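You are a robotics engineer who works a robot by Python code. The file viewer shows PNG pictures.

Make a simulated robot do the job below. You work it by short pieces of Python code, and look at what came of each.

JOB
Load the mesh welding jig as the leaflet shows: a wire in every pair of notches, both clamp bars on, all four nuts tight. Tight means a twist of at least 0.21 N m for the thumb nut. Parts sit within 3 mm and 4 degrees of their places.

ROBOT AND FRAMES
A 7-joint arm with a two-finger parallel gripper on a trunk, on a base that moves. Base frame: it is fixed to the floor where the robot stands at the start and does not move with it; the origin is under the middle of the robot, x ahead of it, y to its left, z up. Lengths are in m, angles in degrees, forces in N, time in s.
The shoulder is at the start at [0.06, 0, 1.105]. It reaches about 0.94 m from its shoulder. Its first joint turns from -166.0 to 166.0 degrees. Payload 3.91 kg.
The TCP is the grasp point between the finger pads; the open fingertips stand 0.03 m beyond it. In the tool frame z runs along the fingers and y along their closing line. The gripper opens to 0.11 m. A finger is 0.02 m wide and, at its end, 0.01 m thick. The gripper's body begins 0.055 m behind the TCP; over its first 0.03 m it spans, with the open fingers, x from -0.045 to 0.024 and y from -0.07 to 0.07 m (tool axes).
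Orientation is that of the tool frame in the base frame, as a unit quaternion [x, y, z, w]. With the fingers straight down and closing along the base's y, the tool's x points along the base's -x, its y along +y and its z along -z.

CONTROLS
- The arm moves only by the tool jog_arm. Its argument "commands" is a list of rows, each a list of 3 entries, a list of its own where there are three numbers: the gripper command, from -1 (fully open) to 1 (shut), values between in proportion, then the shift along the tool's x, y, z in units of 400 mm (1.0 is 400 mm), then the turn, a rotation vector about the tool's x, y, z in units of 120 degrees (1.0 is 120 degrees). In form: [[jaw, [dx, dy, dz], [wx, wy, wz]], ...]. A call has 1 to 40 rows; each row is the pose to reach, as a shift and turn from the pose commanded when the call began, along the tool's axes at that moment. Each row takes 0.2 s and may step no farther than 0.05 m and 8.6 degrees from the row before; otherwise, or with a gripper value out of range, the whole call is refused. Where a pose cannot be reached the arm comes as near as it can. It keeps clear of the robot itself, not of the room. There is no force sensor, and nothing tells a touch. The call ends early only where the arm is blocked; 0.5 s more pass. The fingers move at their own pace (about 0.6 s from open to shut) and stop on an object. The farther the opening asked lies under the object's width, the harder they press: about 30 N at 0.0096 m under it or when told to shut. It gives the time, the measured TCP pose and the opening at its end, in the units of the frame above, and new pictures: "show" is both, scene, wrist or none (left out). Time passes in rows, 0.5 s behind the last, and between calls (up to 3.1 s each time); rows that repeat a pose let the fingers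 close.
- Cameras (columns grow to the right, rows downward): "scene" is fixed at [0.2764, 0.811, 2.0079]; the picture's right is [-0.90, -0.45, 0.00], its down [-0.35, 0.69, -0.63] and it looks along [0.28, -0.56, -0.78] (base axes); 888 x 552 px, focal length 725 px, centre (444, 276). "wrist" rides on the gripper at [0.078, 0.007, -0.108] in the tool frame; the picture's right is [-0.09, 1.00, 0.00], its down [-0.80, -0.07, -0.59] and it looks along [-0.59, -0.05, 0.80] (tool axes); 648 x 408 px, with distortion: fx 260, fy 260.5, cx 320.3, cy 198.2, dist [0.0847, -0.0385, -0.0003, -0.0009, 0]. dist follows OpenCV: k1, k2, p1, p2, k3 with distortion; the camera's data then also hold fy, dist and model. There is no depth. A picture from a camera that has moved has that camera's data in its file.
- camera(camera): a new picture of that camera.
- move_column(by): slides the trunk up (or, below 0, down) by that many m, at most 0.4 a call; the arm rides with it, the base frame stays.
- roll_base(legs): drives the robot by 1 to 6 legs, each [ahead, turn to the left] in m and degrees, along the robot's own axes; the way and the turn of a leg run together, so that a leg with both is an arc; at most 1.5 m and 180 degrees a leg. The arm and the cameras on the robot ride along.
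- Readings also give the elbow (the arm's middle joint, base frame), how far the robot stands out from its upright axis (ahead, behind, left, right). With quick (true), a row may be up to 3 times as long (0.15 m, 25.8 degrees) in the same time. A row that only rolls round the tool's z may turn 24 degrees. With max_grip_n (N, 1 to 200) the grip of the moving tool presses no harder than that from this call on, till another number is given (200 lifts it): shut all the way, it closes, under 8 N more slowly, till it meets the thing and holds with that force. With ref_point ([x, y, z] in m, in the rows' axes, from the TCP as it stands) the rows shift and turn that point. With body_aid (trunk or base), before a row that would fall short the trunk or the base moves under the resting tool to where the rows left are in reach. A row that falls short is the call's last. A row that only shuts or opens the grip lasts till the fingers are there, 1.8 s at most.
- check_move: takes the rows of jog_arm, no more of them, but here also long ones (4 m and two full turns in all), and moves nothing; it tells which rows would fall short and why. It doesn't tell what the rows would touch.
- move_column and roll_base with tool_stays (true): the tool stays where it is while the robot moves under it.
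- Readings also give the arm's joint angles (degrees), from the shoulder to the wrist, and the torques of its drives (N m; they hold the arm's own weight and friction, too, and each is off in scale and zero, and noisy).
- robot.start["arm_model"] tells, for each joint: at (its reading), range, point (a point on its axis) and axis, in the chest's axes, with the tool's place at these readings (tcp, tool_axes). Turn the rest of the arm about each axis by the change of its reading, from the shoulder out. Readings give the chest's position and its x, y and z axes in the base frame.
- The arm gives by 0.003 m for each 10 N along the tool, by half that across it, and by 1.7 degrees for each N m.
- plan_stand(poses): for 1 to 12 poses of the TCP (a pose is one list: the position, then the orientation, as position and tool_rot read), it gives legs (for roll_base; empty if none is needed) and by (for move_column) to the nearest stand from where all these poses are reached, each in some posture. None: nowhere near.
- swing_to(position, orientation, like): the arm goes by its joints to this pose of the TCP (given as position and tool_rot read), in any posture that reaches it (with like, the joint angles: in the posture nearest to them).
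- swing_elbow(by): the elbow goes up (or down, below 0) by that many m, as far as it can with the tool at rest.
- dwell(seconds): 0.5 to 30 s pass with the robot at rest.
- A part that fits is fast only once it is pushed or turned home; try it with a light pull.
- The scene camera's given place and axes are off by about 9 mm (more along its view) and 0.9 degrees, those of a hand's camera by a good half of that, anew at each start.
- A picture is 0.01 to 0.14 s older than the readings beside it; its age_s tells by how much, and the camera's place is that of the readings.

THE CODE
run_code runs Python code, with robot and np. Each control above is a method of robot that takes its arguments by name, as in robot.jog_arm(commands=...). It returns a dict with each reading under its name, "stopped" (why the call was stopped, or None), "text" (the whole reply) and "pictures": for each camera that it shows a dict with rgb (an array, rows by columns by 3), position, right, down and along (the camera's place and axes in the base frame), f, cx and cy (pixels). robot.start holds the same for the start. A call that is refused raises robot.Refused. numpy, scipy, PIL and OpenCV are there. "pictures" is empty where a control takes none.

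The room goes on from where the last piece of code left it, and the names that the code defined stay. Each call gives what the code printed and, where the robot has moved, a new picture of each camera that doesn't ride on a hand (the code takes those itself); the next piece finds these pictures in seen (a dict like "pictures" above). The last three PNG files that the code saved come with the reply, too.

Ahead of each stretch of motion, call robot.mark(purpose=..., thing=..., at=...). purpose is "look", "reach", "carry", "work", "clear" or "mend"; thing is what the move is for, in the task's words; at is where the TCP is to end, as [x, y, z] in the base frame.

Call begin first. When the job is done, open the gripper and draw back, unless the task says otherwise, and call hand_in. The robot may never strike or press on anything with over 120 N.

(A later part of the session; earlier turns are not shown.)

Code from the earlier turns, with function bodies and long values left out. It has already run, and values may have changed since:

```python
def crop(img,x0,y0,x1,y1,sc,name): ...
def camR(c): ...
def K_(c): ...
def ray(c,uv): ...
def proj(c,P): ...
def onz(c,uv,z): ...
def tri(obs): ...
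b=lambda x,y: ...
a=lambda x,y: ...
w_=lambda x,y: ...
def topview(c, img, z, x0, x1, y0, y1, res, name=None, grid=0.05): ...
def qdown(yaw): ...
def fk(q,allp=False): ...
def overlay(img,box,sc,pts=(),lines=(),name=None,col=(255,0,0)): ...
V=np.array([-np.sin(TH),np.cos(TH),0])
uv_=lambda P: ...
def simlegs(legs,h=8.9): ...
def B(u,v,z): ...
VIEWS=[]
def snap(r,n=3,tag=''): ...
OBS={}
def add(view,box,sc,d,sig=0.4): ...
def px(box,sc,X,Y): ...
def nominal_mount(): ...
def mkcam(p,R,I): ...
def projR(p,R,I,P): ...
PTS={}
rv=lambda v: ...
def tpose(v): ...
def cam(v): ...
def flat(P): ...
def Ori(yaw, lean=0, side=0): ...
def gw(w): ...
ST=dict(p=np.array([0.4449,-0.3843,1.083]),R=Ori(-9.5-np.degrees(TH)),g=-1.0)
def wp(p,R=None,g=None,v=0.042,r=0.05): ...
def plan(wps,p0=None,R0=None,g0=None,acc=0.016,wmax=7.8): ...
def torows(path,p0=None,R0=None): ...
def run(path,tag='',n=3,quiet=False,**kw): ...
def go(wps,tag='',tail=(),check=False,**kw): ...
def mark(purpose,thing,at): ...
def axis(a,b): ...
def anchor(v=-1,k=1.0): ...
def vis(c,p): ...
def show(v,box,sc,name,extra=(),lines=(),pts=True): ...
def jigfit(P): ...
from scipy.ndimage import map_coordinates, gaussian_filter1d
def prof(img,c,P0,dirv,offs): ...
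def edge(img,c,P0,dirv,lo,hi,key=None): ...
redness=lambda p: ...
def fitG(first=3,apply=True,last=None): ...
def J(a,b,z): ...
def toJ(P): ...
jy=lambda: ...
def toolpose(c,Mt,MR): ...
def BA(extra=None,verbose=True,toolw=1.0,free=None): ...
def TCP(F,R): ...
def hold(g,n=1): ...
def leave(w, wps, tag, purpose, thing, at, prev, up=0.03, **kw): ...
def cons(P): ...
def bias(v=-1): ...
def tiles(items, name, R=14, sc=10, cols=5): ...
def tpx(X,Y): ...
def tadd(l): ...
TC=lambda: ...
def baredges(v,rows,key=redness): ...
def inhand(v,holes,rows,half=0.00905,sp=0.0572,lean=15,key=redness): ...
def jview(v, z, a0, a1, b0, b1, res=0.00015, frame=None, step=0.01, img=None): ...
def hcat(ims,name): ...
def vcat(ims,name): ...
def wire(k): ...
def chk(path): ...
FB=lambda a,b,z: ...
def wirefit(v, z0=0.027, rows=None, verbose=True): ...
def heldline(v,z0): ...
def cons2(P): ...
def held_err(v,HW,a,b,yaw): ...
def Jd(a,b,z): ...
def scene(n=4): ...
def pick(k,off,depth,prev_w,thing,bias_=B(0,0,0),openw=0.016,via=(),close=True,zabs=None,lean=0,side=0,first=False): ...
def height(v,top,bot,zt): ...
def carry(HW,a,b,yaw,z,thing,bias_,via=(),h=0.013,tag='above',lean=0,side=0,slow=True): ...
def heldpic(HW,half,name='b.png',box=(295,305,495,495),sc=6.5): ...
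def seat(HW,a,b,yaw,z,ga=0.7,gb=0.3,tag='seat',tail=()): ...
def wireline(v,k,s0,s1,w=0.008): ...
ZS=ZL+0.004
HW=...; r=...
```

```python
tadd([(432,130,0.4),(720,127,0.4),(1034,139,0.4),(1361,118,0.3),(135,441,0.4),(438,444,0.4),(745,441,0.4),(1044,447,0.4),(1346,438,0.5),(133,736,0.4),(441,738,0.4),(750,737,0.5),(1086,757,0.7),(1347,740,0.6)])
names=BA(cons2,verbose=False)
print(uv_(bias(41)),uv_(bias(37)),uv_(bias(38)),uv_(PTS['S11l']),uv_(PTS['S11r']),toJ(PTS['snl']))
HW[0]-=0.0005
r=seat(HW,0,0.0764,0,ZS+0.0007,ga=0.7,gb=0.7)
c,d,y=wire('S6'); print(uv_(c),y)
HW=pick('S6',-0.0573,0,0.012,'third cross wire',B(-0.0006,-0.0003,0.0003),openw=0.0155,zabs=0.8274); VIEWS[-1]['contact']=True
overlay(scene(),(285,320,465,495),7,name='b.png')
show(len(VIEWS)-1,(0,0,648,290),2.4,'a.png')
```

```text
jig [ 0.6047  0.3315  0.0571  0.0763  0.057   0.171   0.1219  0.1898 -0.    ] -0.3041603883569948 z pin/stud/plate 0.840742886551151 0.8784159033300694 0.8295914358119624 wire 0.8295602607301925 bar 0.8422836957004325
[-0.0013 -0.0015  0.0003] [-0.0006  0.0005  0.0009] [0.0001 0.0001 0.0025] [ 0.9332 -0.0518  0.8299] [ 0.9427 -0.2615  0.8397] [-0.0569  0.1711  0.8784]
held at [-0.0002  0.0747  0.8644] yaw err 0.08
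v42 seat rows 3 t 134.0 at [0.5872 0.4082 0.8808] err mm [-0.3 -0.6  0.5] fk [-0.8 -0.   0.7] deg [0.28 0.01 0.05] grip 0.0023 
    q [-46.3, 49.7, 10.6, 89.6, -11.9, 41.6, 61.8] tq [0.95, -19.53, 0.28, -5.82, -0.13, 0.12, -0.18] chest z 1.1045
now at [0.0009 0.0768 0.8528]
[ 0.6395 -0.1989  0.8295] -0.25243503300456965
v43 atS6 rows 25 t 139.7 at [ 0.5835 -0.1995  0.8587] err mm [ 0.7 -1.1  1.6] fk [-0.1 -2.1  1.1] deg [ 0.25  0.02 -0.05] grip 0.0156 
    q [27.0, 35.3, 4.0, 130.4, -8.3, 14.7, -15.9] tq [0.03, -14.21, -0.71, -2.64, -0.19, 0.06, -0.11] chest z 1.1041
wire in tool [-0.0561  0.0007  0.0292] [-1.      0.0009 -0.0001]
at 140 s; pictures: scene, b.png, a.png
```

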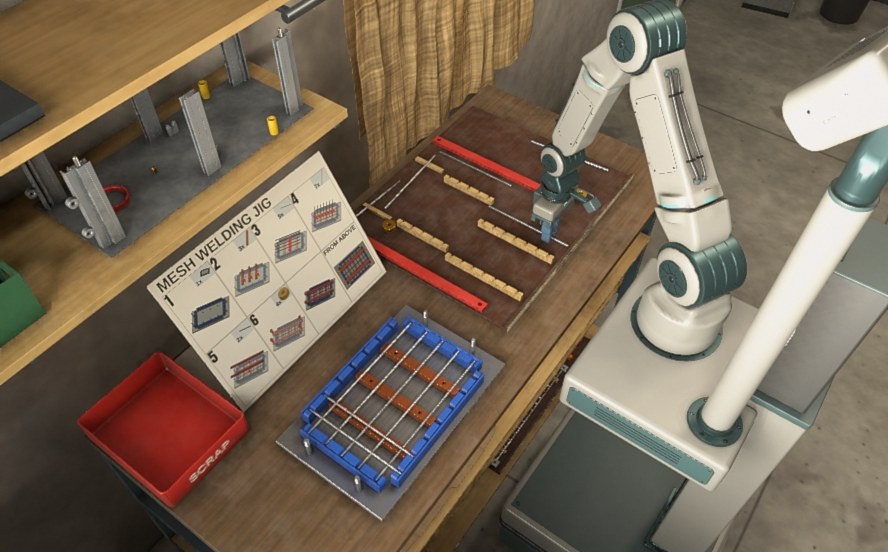

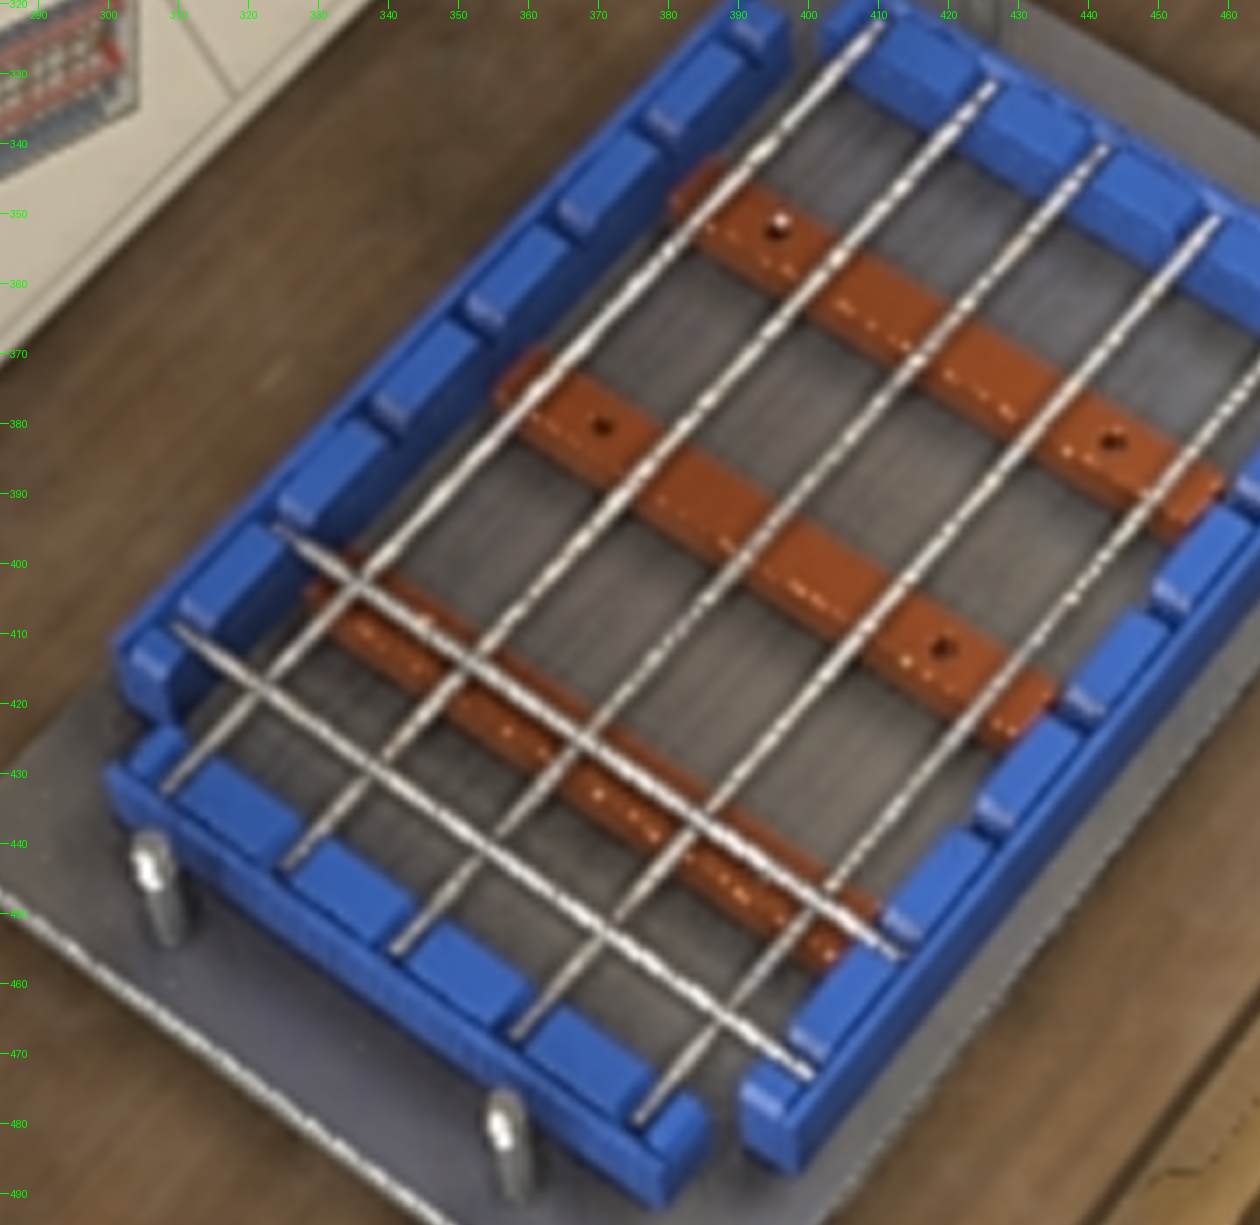

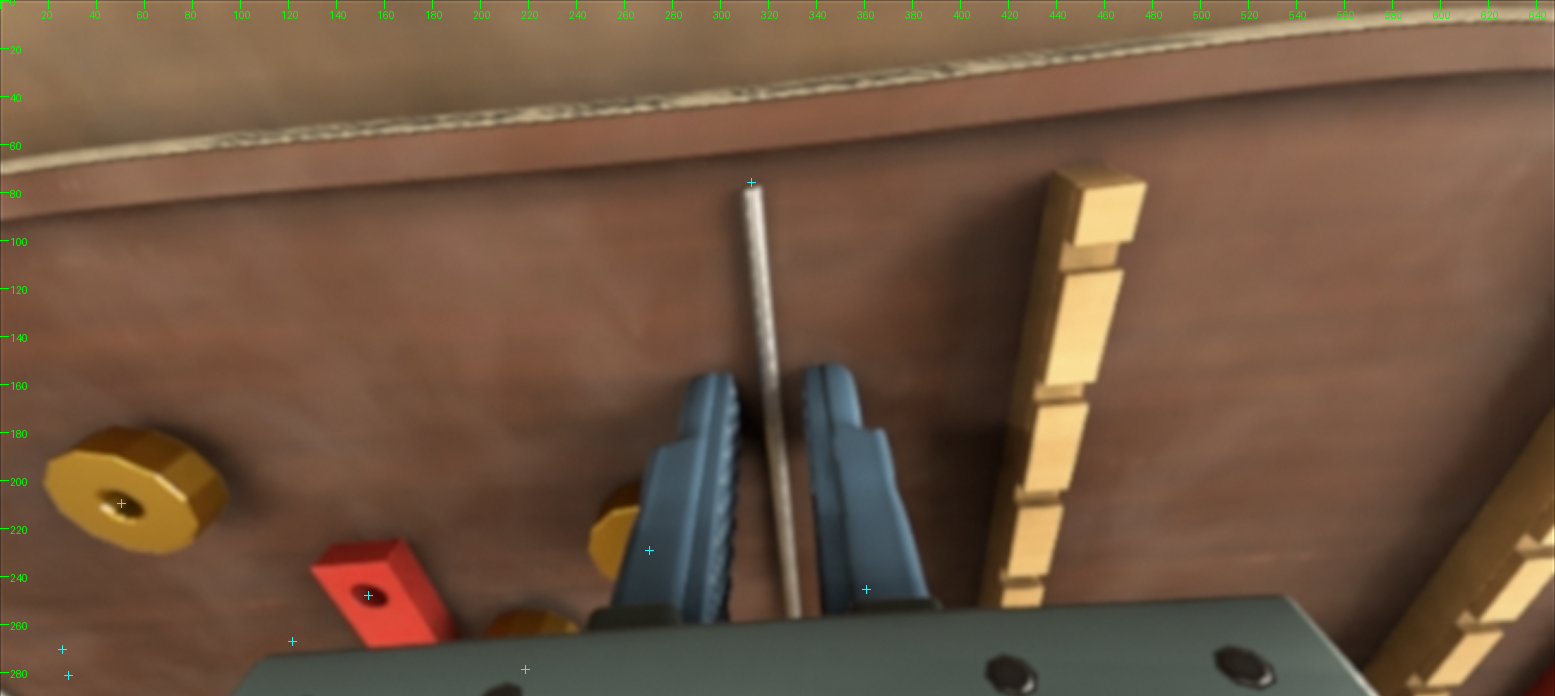

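```python
def nearend(v,z0=0.0300,lo=0.03,hi=0.074):
    img=VIEWS[v]['rgb'].astype(float); c=TC(); xs=np.arange(lo,hi,0.00005); f=0
    for y in np.arange(-0.0012,0.0013,0.0004):
        uv=proj(c,np.c_[xs,np.full(len(xs),y),np.full(len(xs),z0)]); f=f+map_coordinates(img[...,2]*0+img.mean(2),[uv[:,1],uv[:,0]],order=3)
    g=gaussian_filter1d(f,5,order=1); return xs[np.argmin(g)]
r=run(hold(1.0),'close'); VIEWS[-1]['contact']=True
xe=nearend(len(VIEWS)-1); p,R=tpose(len(VIEWS)-1); print(xe,uv_(p+R@np.array([xe,0,0.03])),uv_(PTS['S6n']),uv_(PTS['S6f']))
HALF=0.1045
HW=np.array([xe-HALF,0,0.0303])
if r['grip_width']>0.001 and abs(HW[0]+0.0565)<0.003:
    carry(HW,0,0.0382,0,ZS,'third cross wire',B(-0.0008,-0.0003,0.0005))
    heldpic(HW,0.1045,box=(295,310,485,485),sc=6.5,name='b.png')
    show(len(VIEWS)-1,(0,0,648,290),2.4,'a.png')
```

```text
v44 close rows 1 t 140.3 at [ 0.5838 -0.1992  0.8587] err mm [ 1.  -0.9  1.6] fk [ 0.7 -1.5  0.9] deg [ 0.23 -0.02 -0.01] grip 0.0025 
    q [26.9, 35.3, 4.0, 130.4, -8.3, 14.6, -15.9] tq [1.01, -14.15, -0.79, -2.68, -0.21, 0.17, -0.17] chest z 1.104
0.04775000000000051 [ 0.5361 -0.1989  0.8286] [ 0.5345 -0.1985  0.8296] [ 0.7446 -0.1994  0.8295]
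v45 above rows 24 t 145.5 at [0.548  0.3699 0.896 ] err mm [-0.9 -0.4  1.4] fk [-0.3 -1.2  1. ] deg [ 0.25 -0.01  0.06] grip 0.0025 
    q [-44.6, 42.6, 13.0, 102.3, -14.6, 36.5, 65.7] tq [0.39, -18.47, -0.28, -5.72, -0.19, 0.07, -0.18] chest z 1.1044
at 146 s; pictures: scene, b.png, a.png
```

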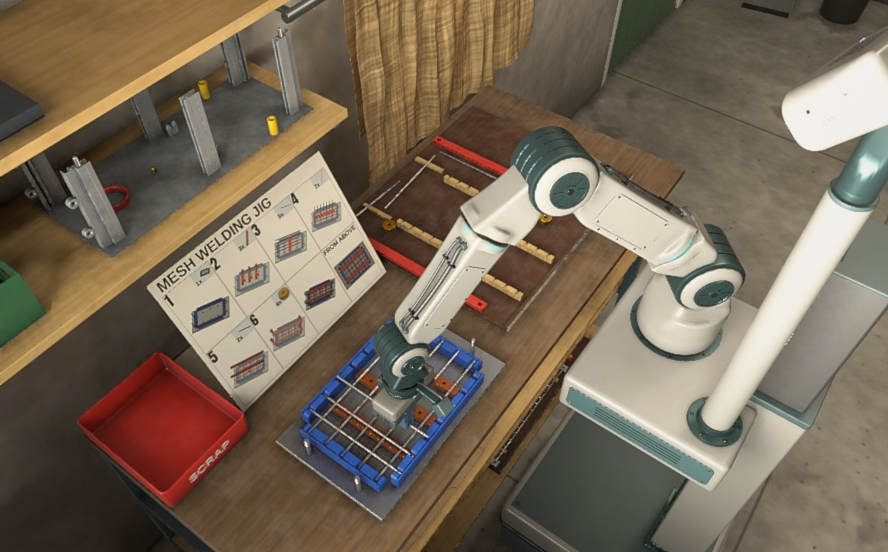

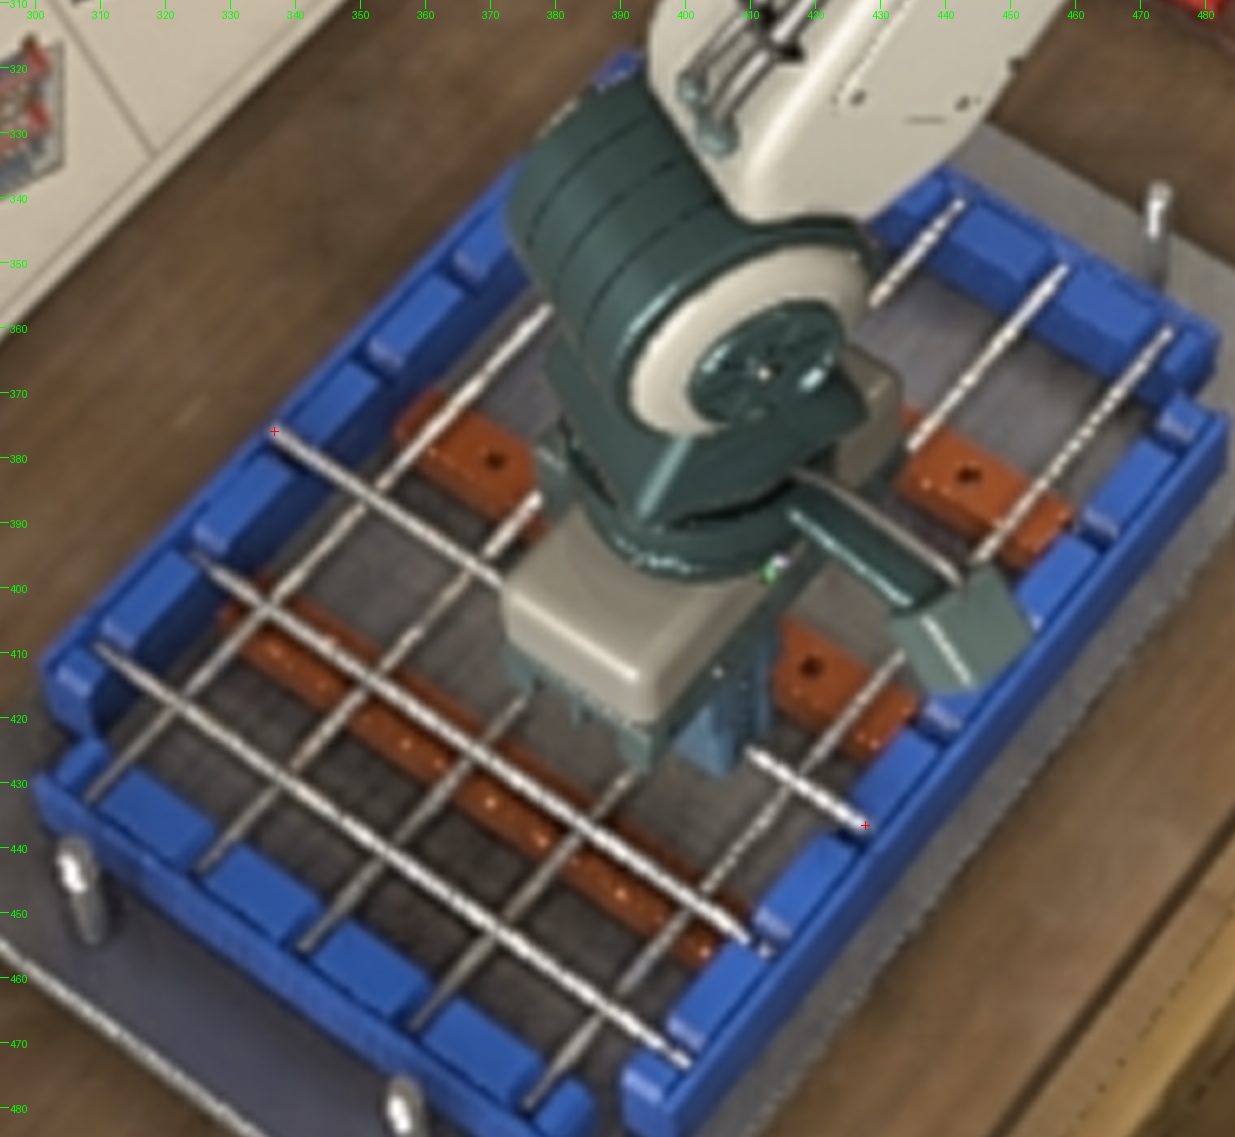

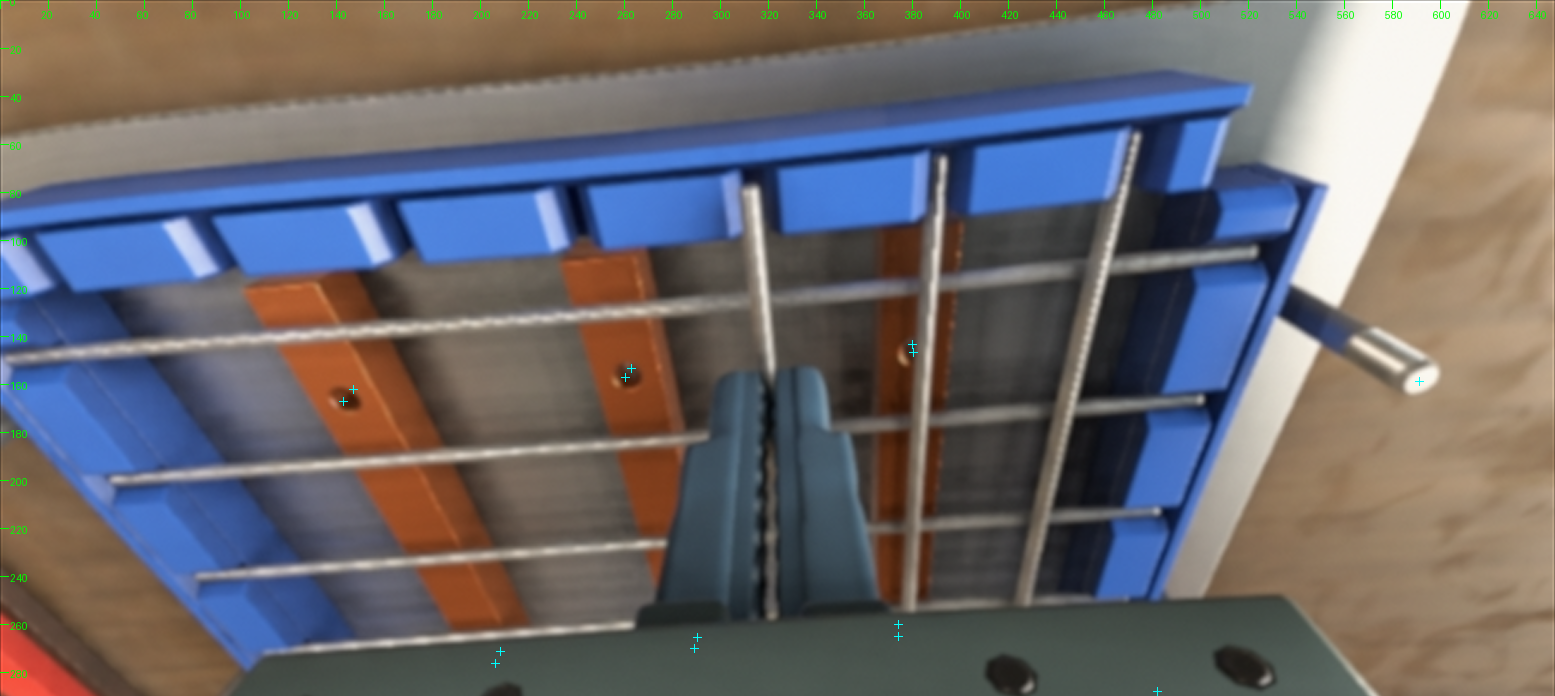

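```python
r=seat(HW,0,0.0382,0,ZS+0.0005,ga=0.5,gb=0.5)
HW=pick('S2',-0.0573,0,0.012,'fourth cross wire',B(0.0002,-0.0003,0.0005),openw=0.0155,zabs=0.8274,via=[wp(B(0.60,-0.08,0.975),r=0.2)]); VIEWS[-1]['contact']=True
show(len(VIEWS)-1,(0,0,648,290),2.4,'a.png',pts=False)
r=run(hold(1.0),'close'); VIEWS[-1]['contact']=True
xe=nearend(len(VIEWS)-1); print(xe)
HW=np.array([xe-HALF,0,0.0303])
if r['grip_width']>0.001 and abs(HW[0]+0.057)<0.003:
    carry(HW,0,0.0,0,ZS,'fourth cross wire',B(-0.0007,-0.0005,0.0008),via=[wp(B(0.60,-0.08,0.975),r=0.2)])
    heldpic(HW,0.1045,box=(295,310,485,485),sc=6.5,name='b.png')
    show(len(VIEWS)-1,(0,0,648,290),2.4,'c.png')
```

```text
held at [-0.0001  0.0383  0.8657] yaw err 0.06
v46 seat rows 3 t 146.6 at [0.5491 0.3697 0.8831] err mm [ 0.1 -0.5  1.8] fk [ 0.1 -1.3  0.9] deg [ 0.21 -0.01  0.07] grip 0.0025 
    q [-44.9, 44.1, 12.5, 102.2, -14.9, 35.1, 65.8] tq [0.07, -18.55, -0.07, -5.49, -0.19, 0.11, -0.12] chest z 1.1044
now at [0.0009 0.0381 0.8528]
v47 atS2 rows 30 t 153.2 at [ 0.6242 -0.4688  0.8594] err mm [-0.5 -0.7  2.5] fk [-0.1 -1.4  1.6] deg [ 0.02 -0.23  0.05] grip 0.0153 
    q [51.5, 51.4, 6.3, 90.1, -7.5, 38.8, -47.0] tq [0.21, -20.21, -0.76, -4.91, -0.22, -0.06, -0.08] chest z 1.1043
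wire in tool [-0.0579  0.0003  0.03  ] [-1.     -0.0009  0.0039]
v48 close rows 1 t 153.8 at [ 0.6237 -0.4683  0.859 ] err mm [-1.  -0.2  2.1] fk [-1.5 -1.6  1.5] deg [-0.05 -0.18  0.03] grip 0.0023 
    q [51.5, 51.3, 6.2, 90.3, -7.6, 38.7, -46.9] tq [0.66, -20.02, -0.94, -4.51, -0.23, 0.14, -0.07] chest z 1.1042
0.04575000000000045
v49 above rows 30 t 160.3 at [0.5462 0.3328 0.8946] err mm [-0.5  0.5  0.3] fk [-0.2 -0.8 -0.2] deg [-0.2  -0.06  0.11] grip 0.0023 
    q [-41.5, 39.9, 13.5, 108.7, -16.1, 33.4, 65.1] tq [0.43, -17.86, 0.29, -5.34, -0.08, 0.23, -0.11] chest z 1.1042
at 160 s; pictures: scene, a.png, b.png, c.png
```

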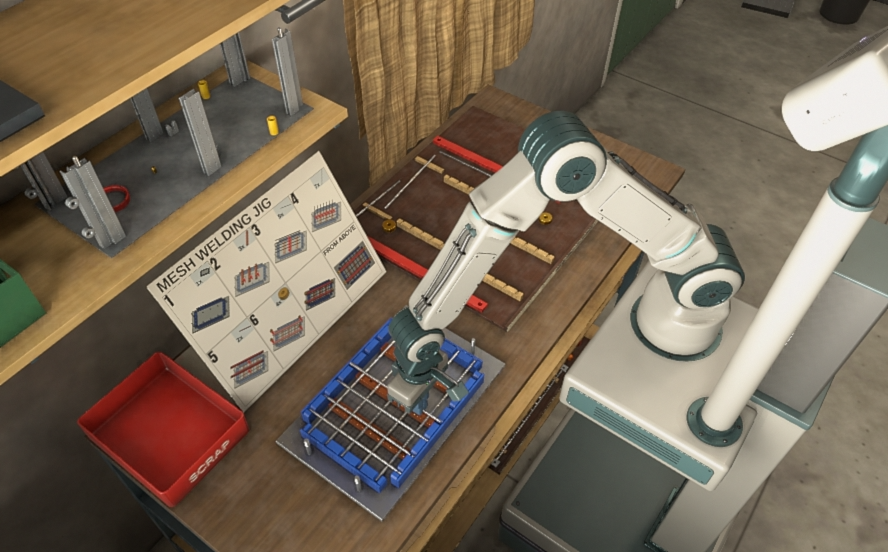

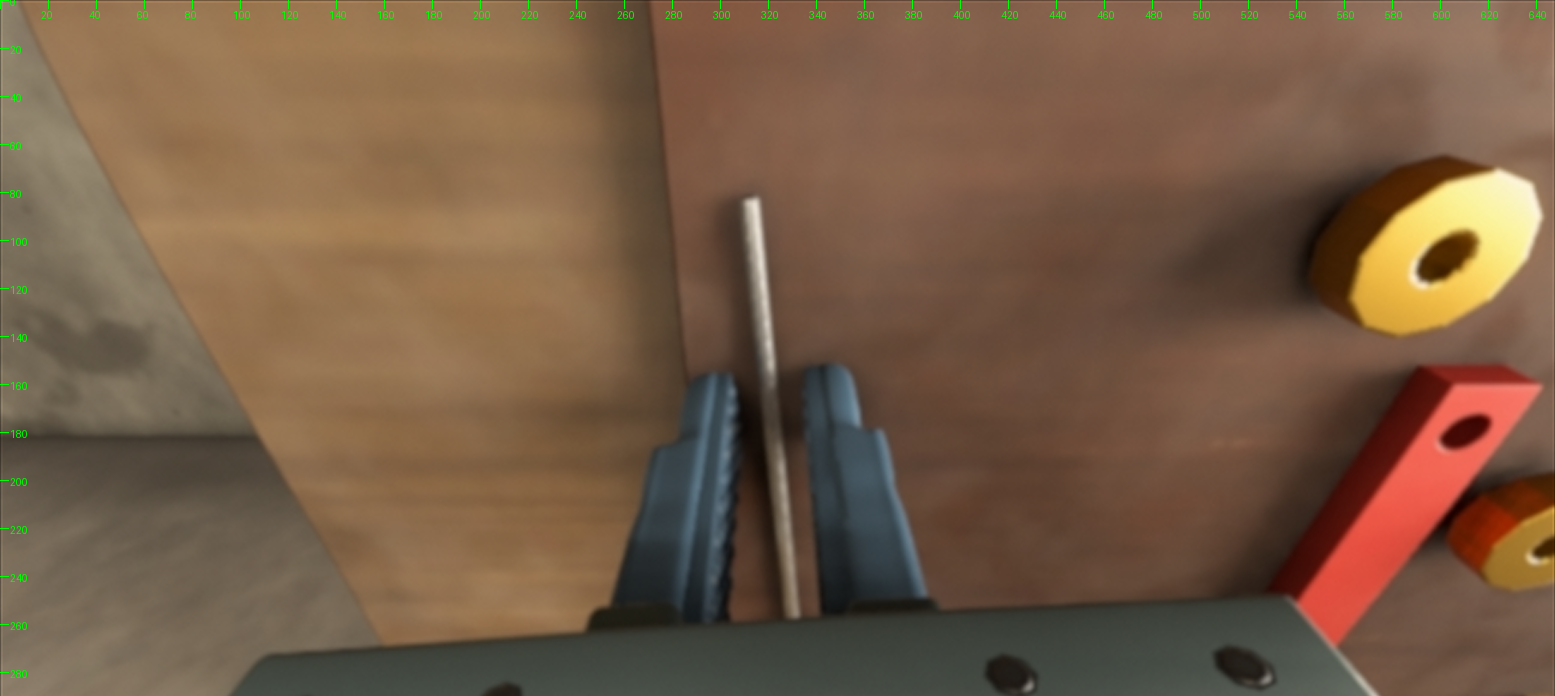

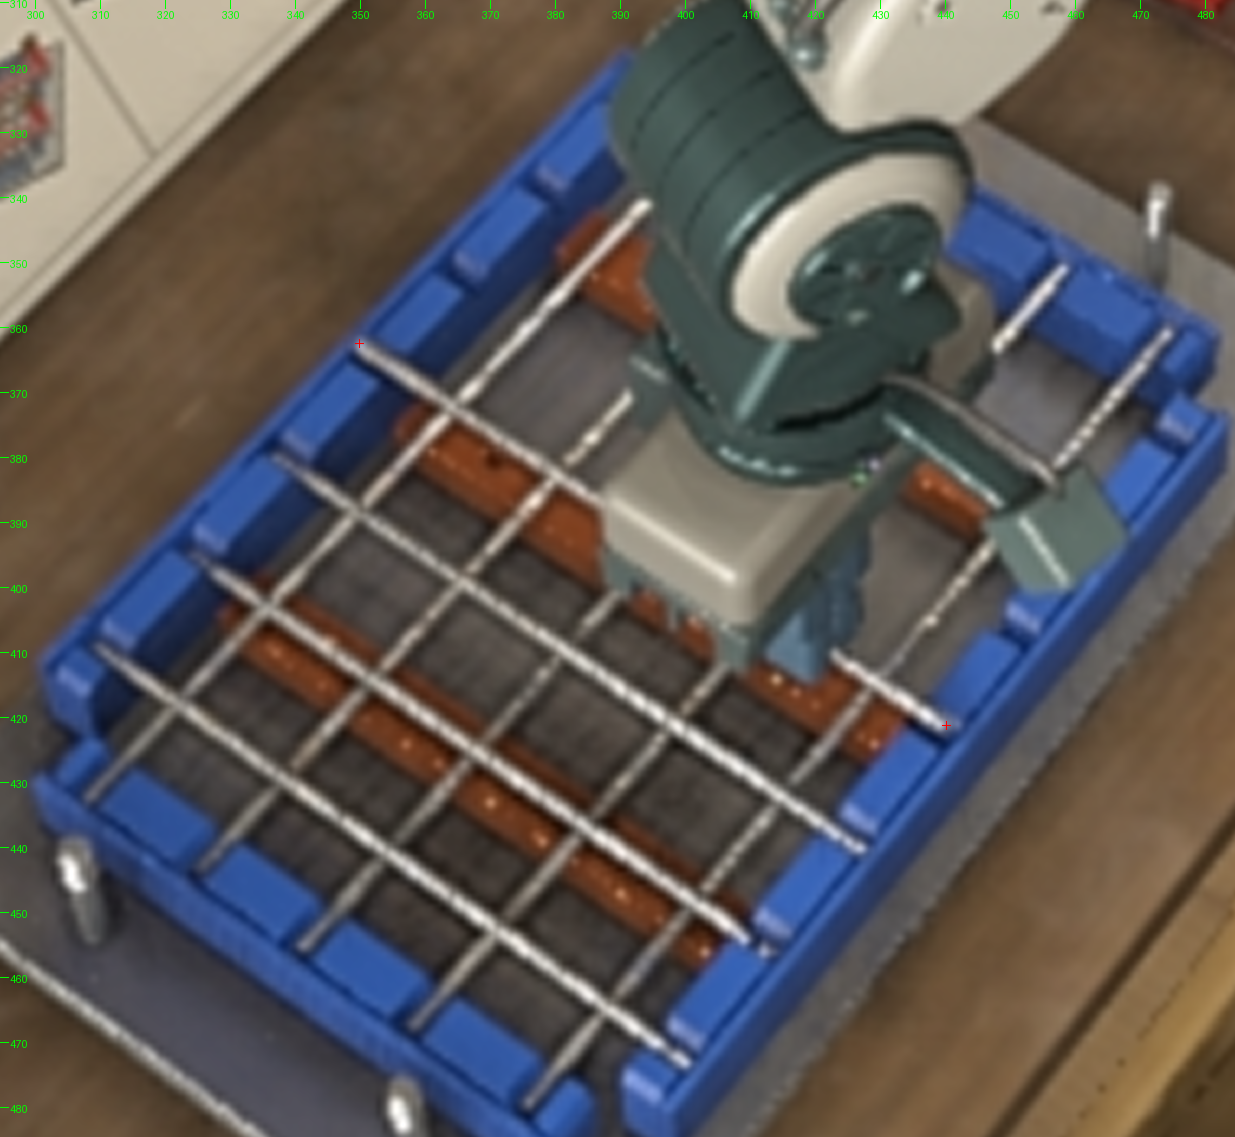

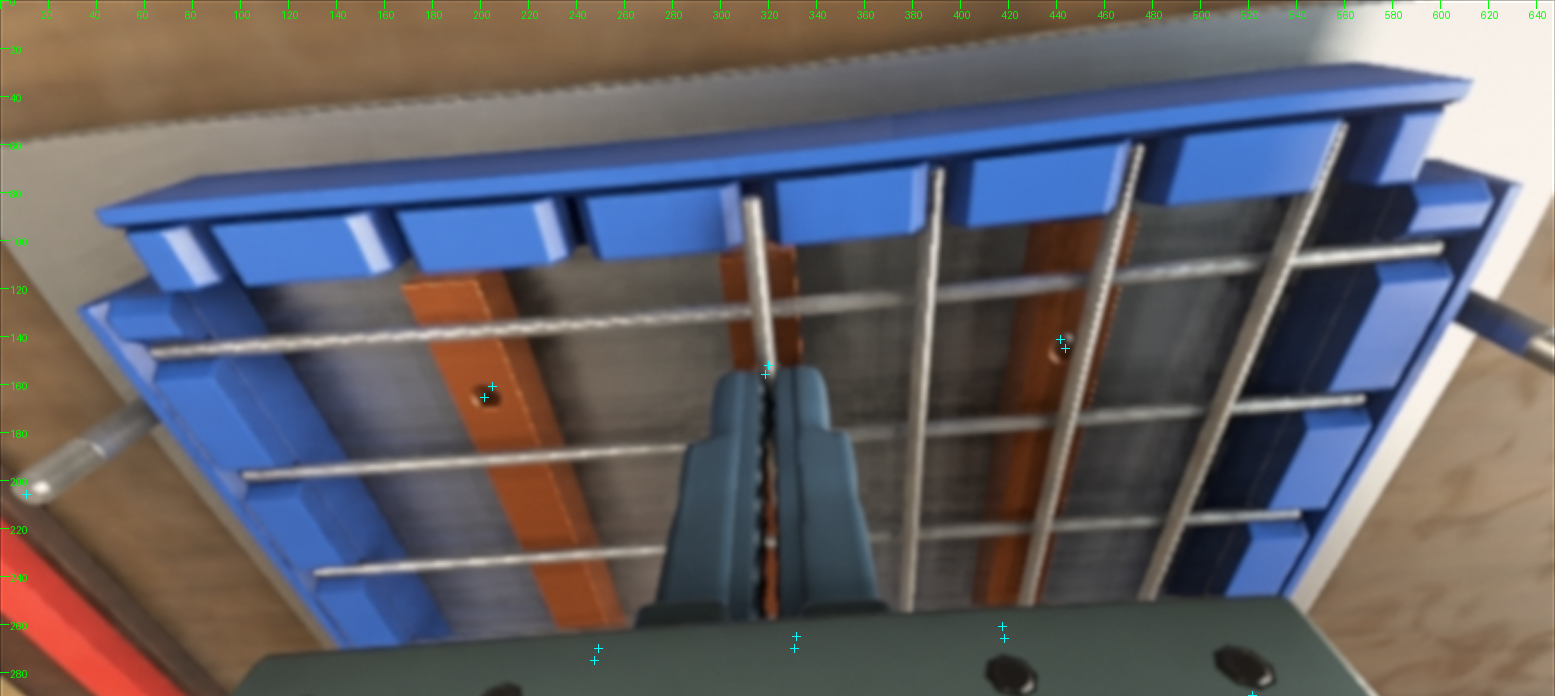

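```python
r=seat(HW,0,0,0,ZS+0.0005,ga=0.5,gb=0.4)
zr=PTS['R1n'][2]; print(zr,axis('R1n','R1f'),axis('S5n','S5f'))
for v in (23,27):
  for u_ in (0.75,0.77,0.79,0.81):
    P0=B(u_,-0.3153,zr); print(v,u_,-0.3153+edge(VIEWS[v]['rgb'],cam(v),P0,V,0.007,0.015,redness),-0.3153+edge(VIEWS[v]['rgb'],cam(v),P0,V,-0.014,-0.008,lambda p:p[:,0]))
vcat([wireline(23,'S5',-0.12,0.0,0.02),wireline(27,'S5',-0.12,0.0,0.02),wireline(7,'S5',-0.03,0.11,0.02)],'a.png')
print('wall',[uv_(onz(cam(47),p,0)) for p in ((0,181),(105,181))],[uv_(onz(cam(31),p,0)) for p in ((0,176),(122,167))])
show(7,(0,150,648,290),2.4,'b.png',pts=False)
print('table back',[uv_(onz(cam(7),p,0.8235)) for p in ((167,216),(560,186),(640,179))])
```

```text
held at [0.0002 0.001  0.8643] yaw err 0.11
v50 seat rows 3 t 161.1 at [0.5463 0.3319 0.8823] err mm [-0.2  0.   0.1] fk [ 0.1 -1.1 -0.5] deg [-0.22 -0.03  0.15] grip 0.0023 
    q [-41.9, 41.3, 12.9, 108.7, -16.5, 32.0, 65.4] tq [0.23, -18.19, -0.08, -5.1, -0.18, 0.14, -0.11] chest z 1.1042
now at [0.0004 0.0001 0.8521]
0.8368940139557364 (array([ 0.7996, -0.3154,  0.8369]), np.float64(-0.14850079232862048), np.float64(0.342114988832754)) (array([ 0.8443, -0.2884,  0.8294]), np.float64(0.008296414084271283), np.float64(0.21012191235210764))
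23 0.75 -0.3057 -0.32570000000000005
23 0.77 -0.30565000000000003 -0.32575000000000004
23 0.79 -0.3058 -0.32560000000000006
23 0.81 -0.30560000000000004 -0.32555000000000006
27 0.75 -0.30550000000000005 -0.32520000000000004
27 0.77 -0.30545000000000005 -0.32535000000000003
27 0.79 -0.30545000000000005 -0.3254
27 0.81 -0.30505000000000004 -0.32550000000000007
wall [array([ 1.17  , -1.8321,  0.    ]), array([ 1.1732, -1.3919,  0.    ])] [array([ 1.167 , -1.8739,  0.    ]), array([ 1.1759, -1.3485,  0.    ])]
table back [array([ 1.0034, -0.5967,  0.8235]), array([ 1.0072, -0.184 ,  0.8235]), array([ 1.0066, -0.1105,  0.8235])]
at 161 s; pictures: scene, a.png, b.png
```

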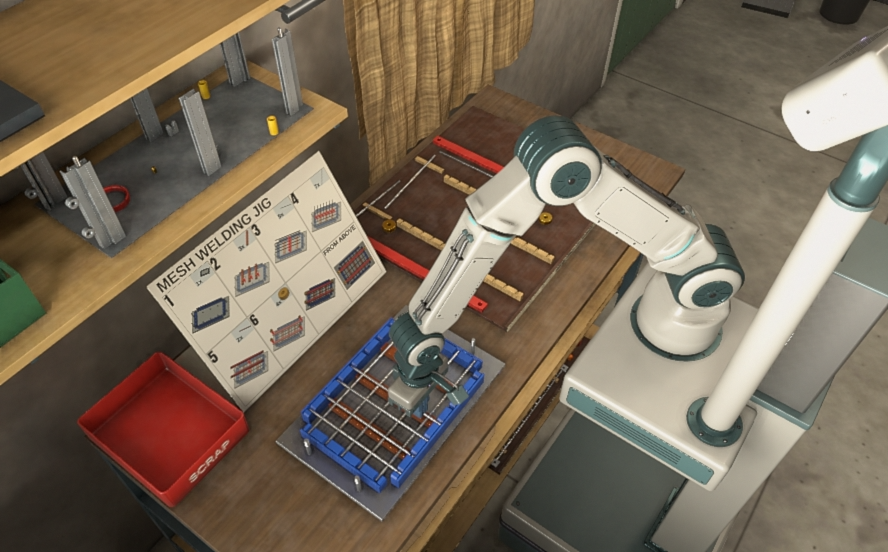

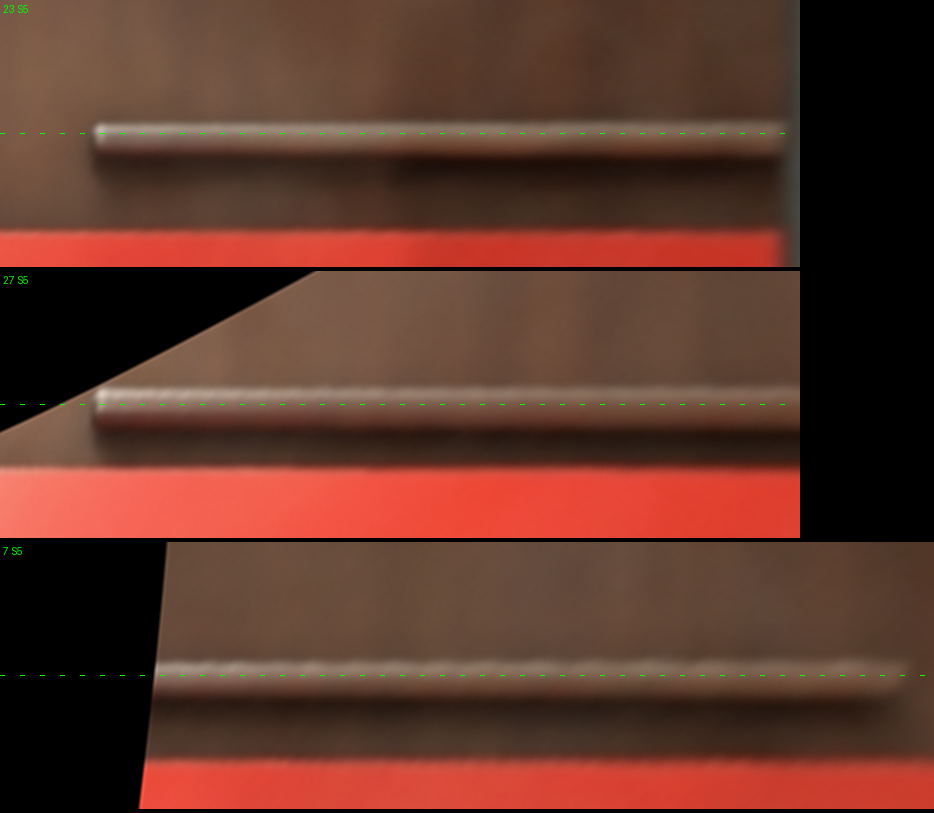

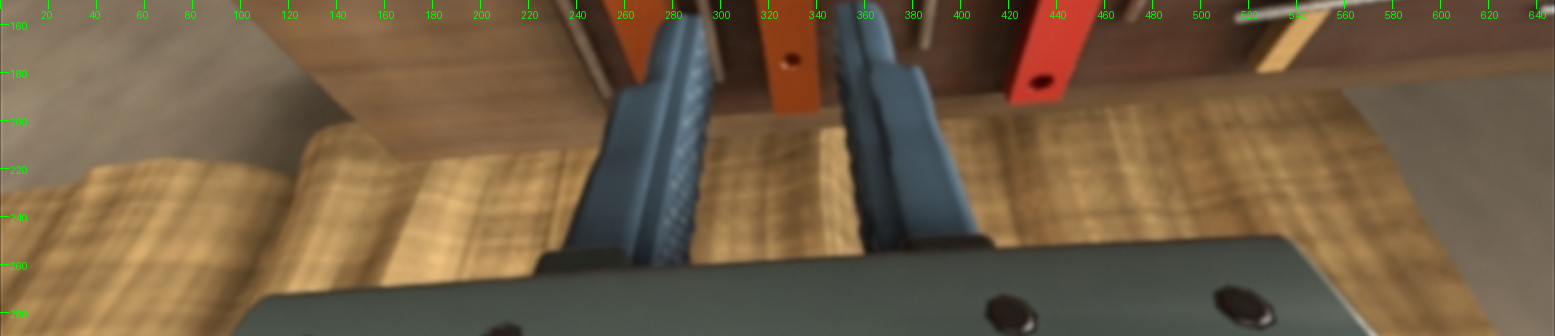

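```python
c,d,y=wire('S5'); F=c-0.0573*d; F=B(uv_(F)[0],-0.2878,0.8274); R=Ori(y); gS5=TCP(F,R)-B(0,-0.0007,0.0005); p=ST['p']
path=hold(gw(0.0145))+plan([wp(p+[0,0,0.085],r=0.055),wp(gS5+[0,0,0.11],R,g=gw(0.011),r=0.07),wp(gS5+[0,0,0.035],r=0.01),wp(gS5+[0,0,0.017],v=0.011)],g0=gw(0.0145))
if chk(path):
    mark('reach','fifth cross wire',gS5); r=run(path,'overS5'); v=len(VIEWS)-1
    p,R=tpose(v)
    e=[-0.3153+edge(VIEWS[v]['rgb'],cam(v),B(u_,-0.3153,zr),V,-0.014,-0.007,redness) for u_ in (0.73,0.745,0.76)]; print(e,uv_(p))
    show(v,(0,0,648,290),2.4,'a.png'); wireline(v,'S5',-0.12,-0.06,0.02).save('b.png')
    overlay(scene(),(295,310,485,485),6.5,name='c.png')
```

```text
v51 overS5 rows 26 t 166.9 at [ 0.7864 -0.2859  0.8748] err mm [-0.6  1.2  0.9] fk [-0.3  0.4 -0.6] deg [-0.07 -0.03 -0.06] grip 0.0107 
    q [30.1, 53.1, 11.1, 83.7, -12.7, 44.4, -14.8] tq [0.14, -22.11, -0.09, -6.02, -0.22, 0.09, -0.12] chest z 1.1039
[np.float64(-0.32465000000000005), np.float64(-0.32455000000000006), np.float64(-0.32460000000000006)] [ 0.7864 -0.2859  0.8748]
at 167 s; pictures: scene, a.png, b.png, c.png
```

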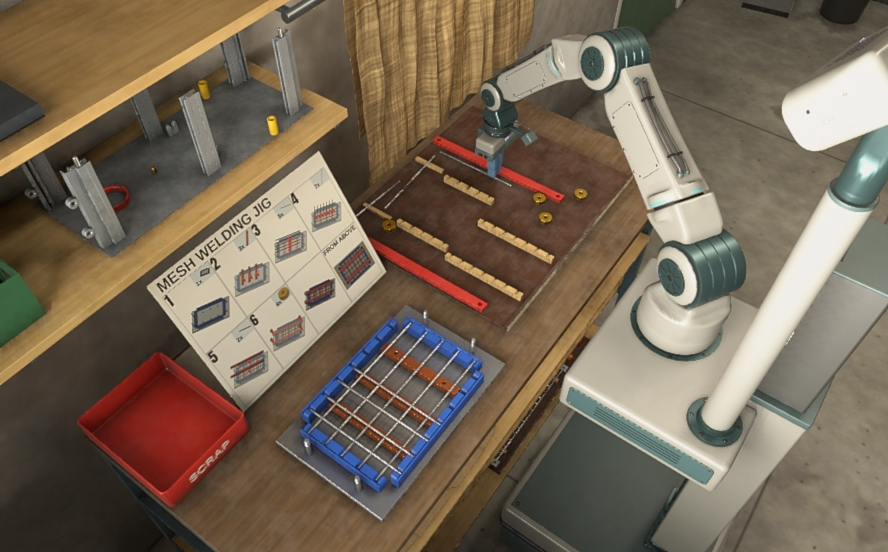

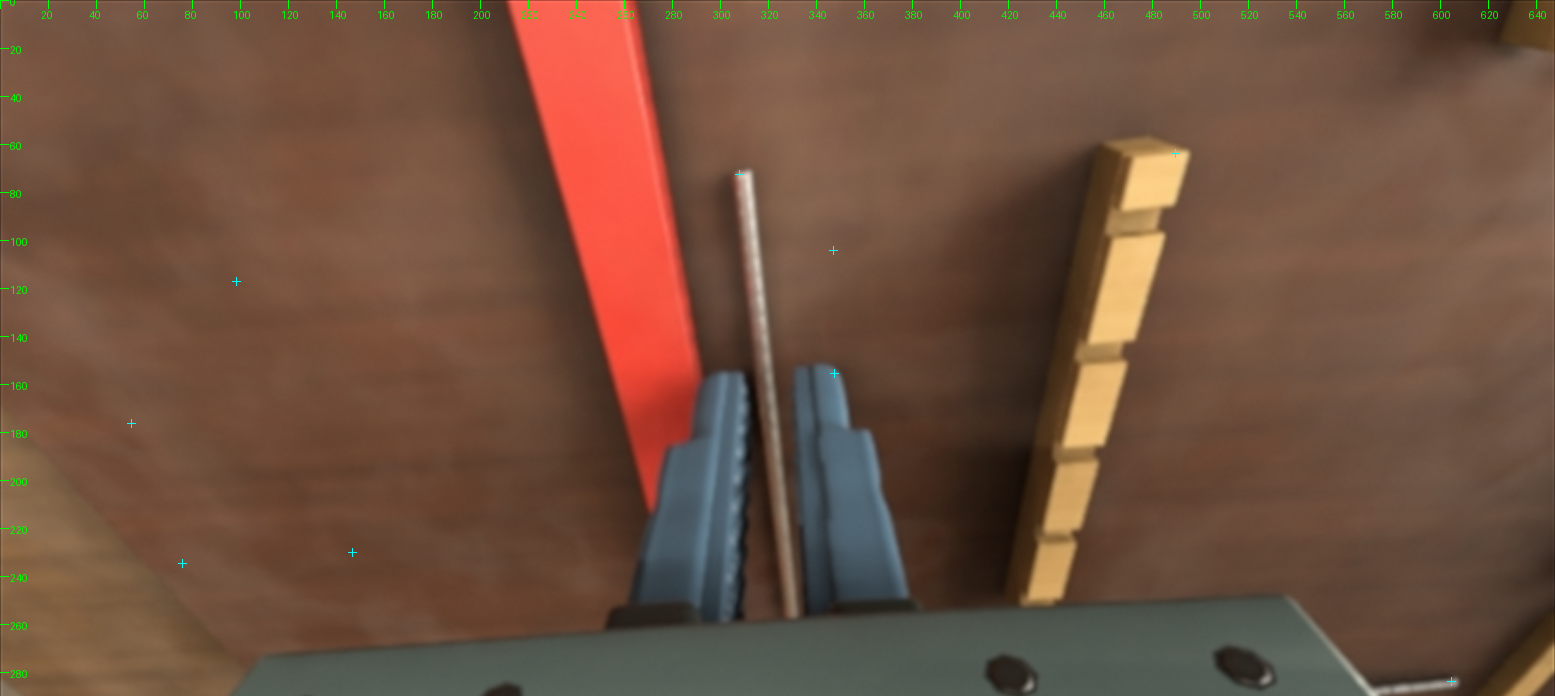

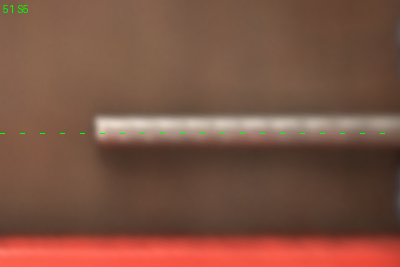

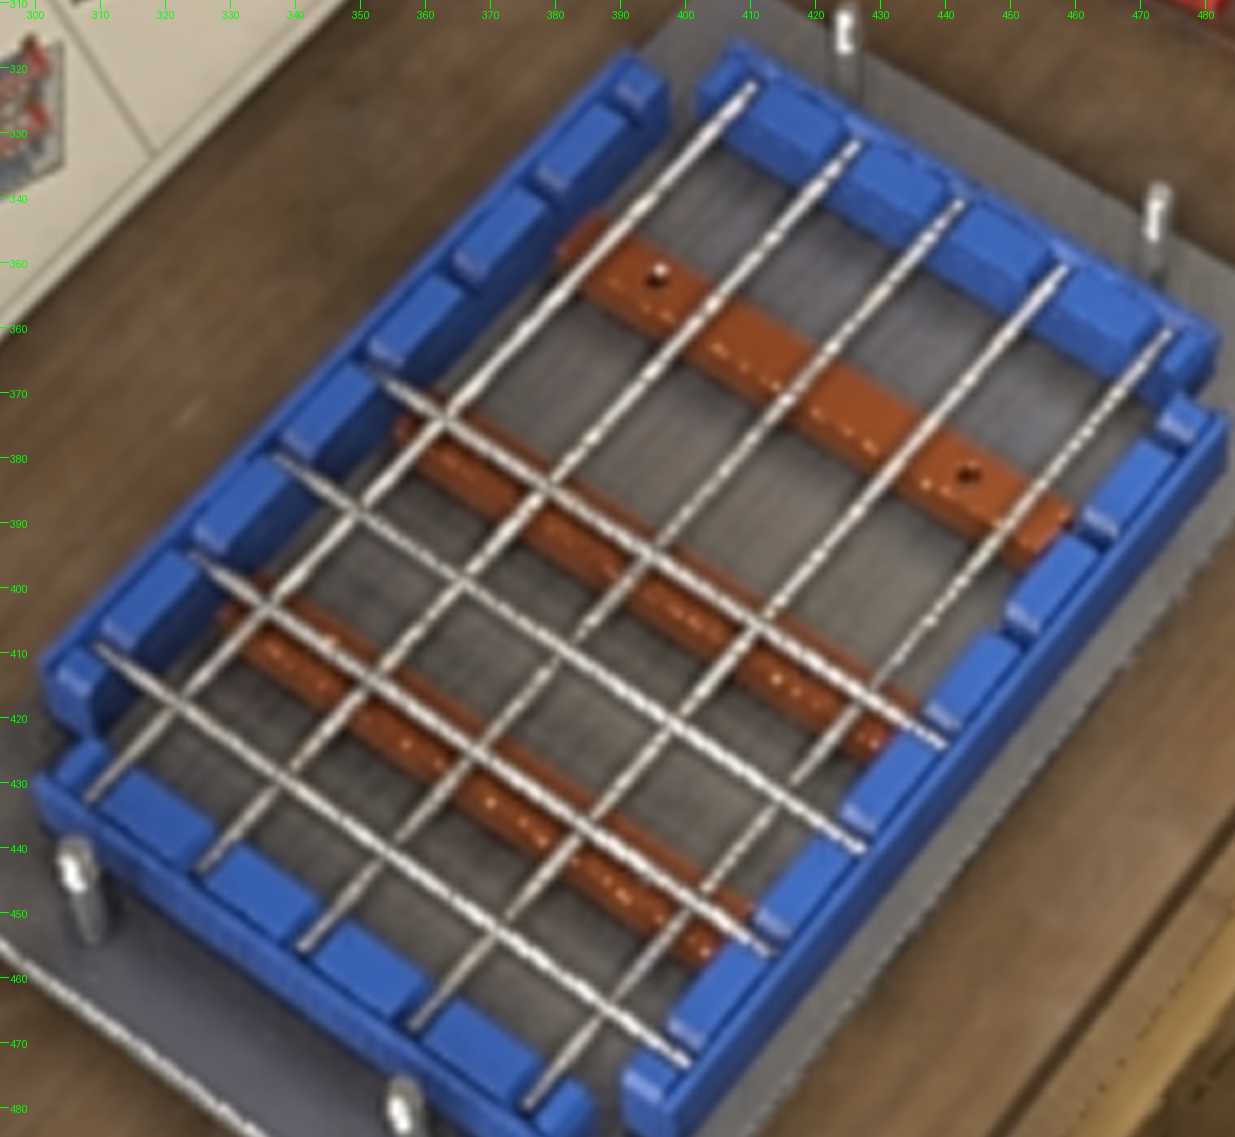

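```python
t=gS5+B(0,-0.0009,0)
r=go([wp(t+[0,0,0.012],v=0.006,r=0.002),wp(t,v=0.007)],'close',tail=[1.0]); VIEWS[-1]['contact']=True
xe=nearend(len(VIEWS)-1); print(xe)
show(len(VIEWS)-1,(0,0,648,290),2.4,'a.png',pts=False)
HW=np.array([xe-HALF,0,0.0303])
if r['grip_width']>0.001 and r['grip_width']<0.004 and abs(HW[0]+0.057)<0.003:
    carry(HW,0,-0.0382,0,ZS,'fifth cross wire',B(-0.0005,-0.0002,0.0006))
    heldpic(HW,0.1045,box=(310,300,500,475),sc=6.5,name='b.png')
    show(len(VIEWS)-1,(0,0,648,290),2.4,'c.png')
```

```text
v52 close rows 4 t 168.3 at [ 0.7868 -0.2879  0.8591] err mm [-0.2  0.1  2.2] fk [-0.5 -0.8  1. ] deg [-0.14 -0.22 -0.15] grip 0.0026 
    q [30.0, 54.7, 10.7, 83.4, -12.9, 42.9, -14.7] tq [0.34, -19.79, -0.06, -4.75, -0.14, 0.35, -0.14] chest z 1.1039
0.04790000000000051
v53 above rows 25 t 173.8 at [0.5473 0.2945 0.8951] err mm [-1.1  0.7  0.6] fk [-1.  -0.8 -0.2] deg [-0.17 -0.15  0.22] grip 0.0025 
    q [-37.3, 37.3, 14.4, 114.7, -17.9, 30.1, 63.9] tq [0.07, -16.31, -0.29, -5.01, -0.19, 0.08, -0.15] chest z 1.1041
at 174 s; pictures: scene, a.png, b.png, c.png
```

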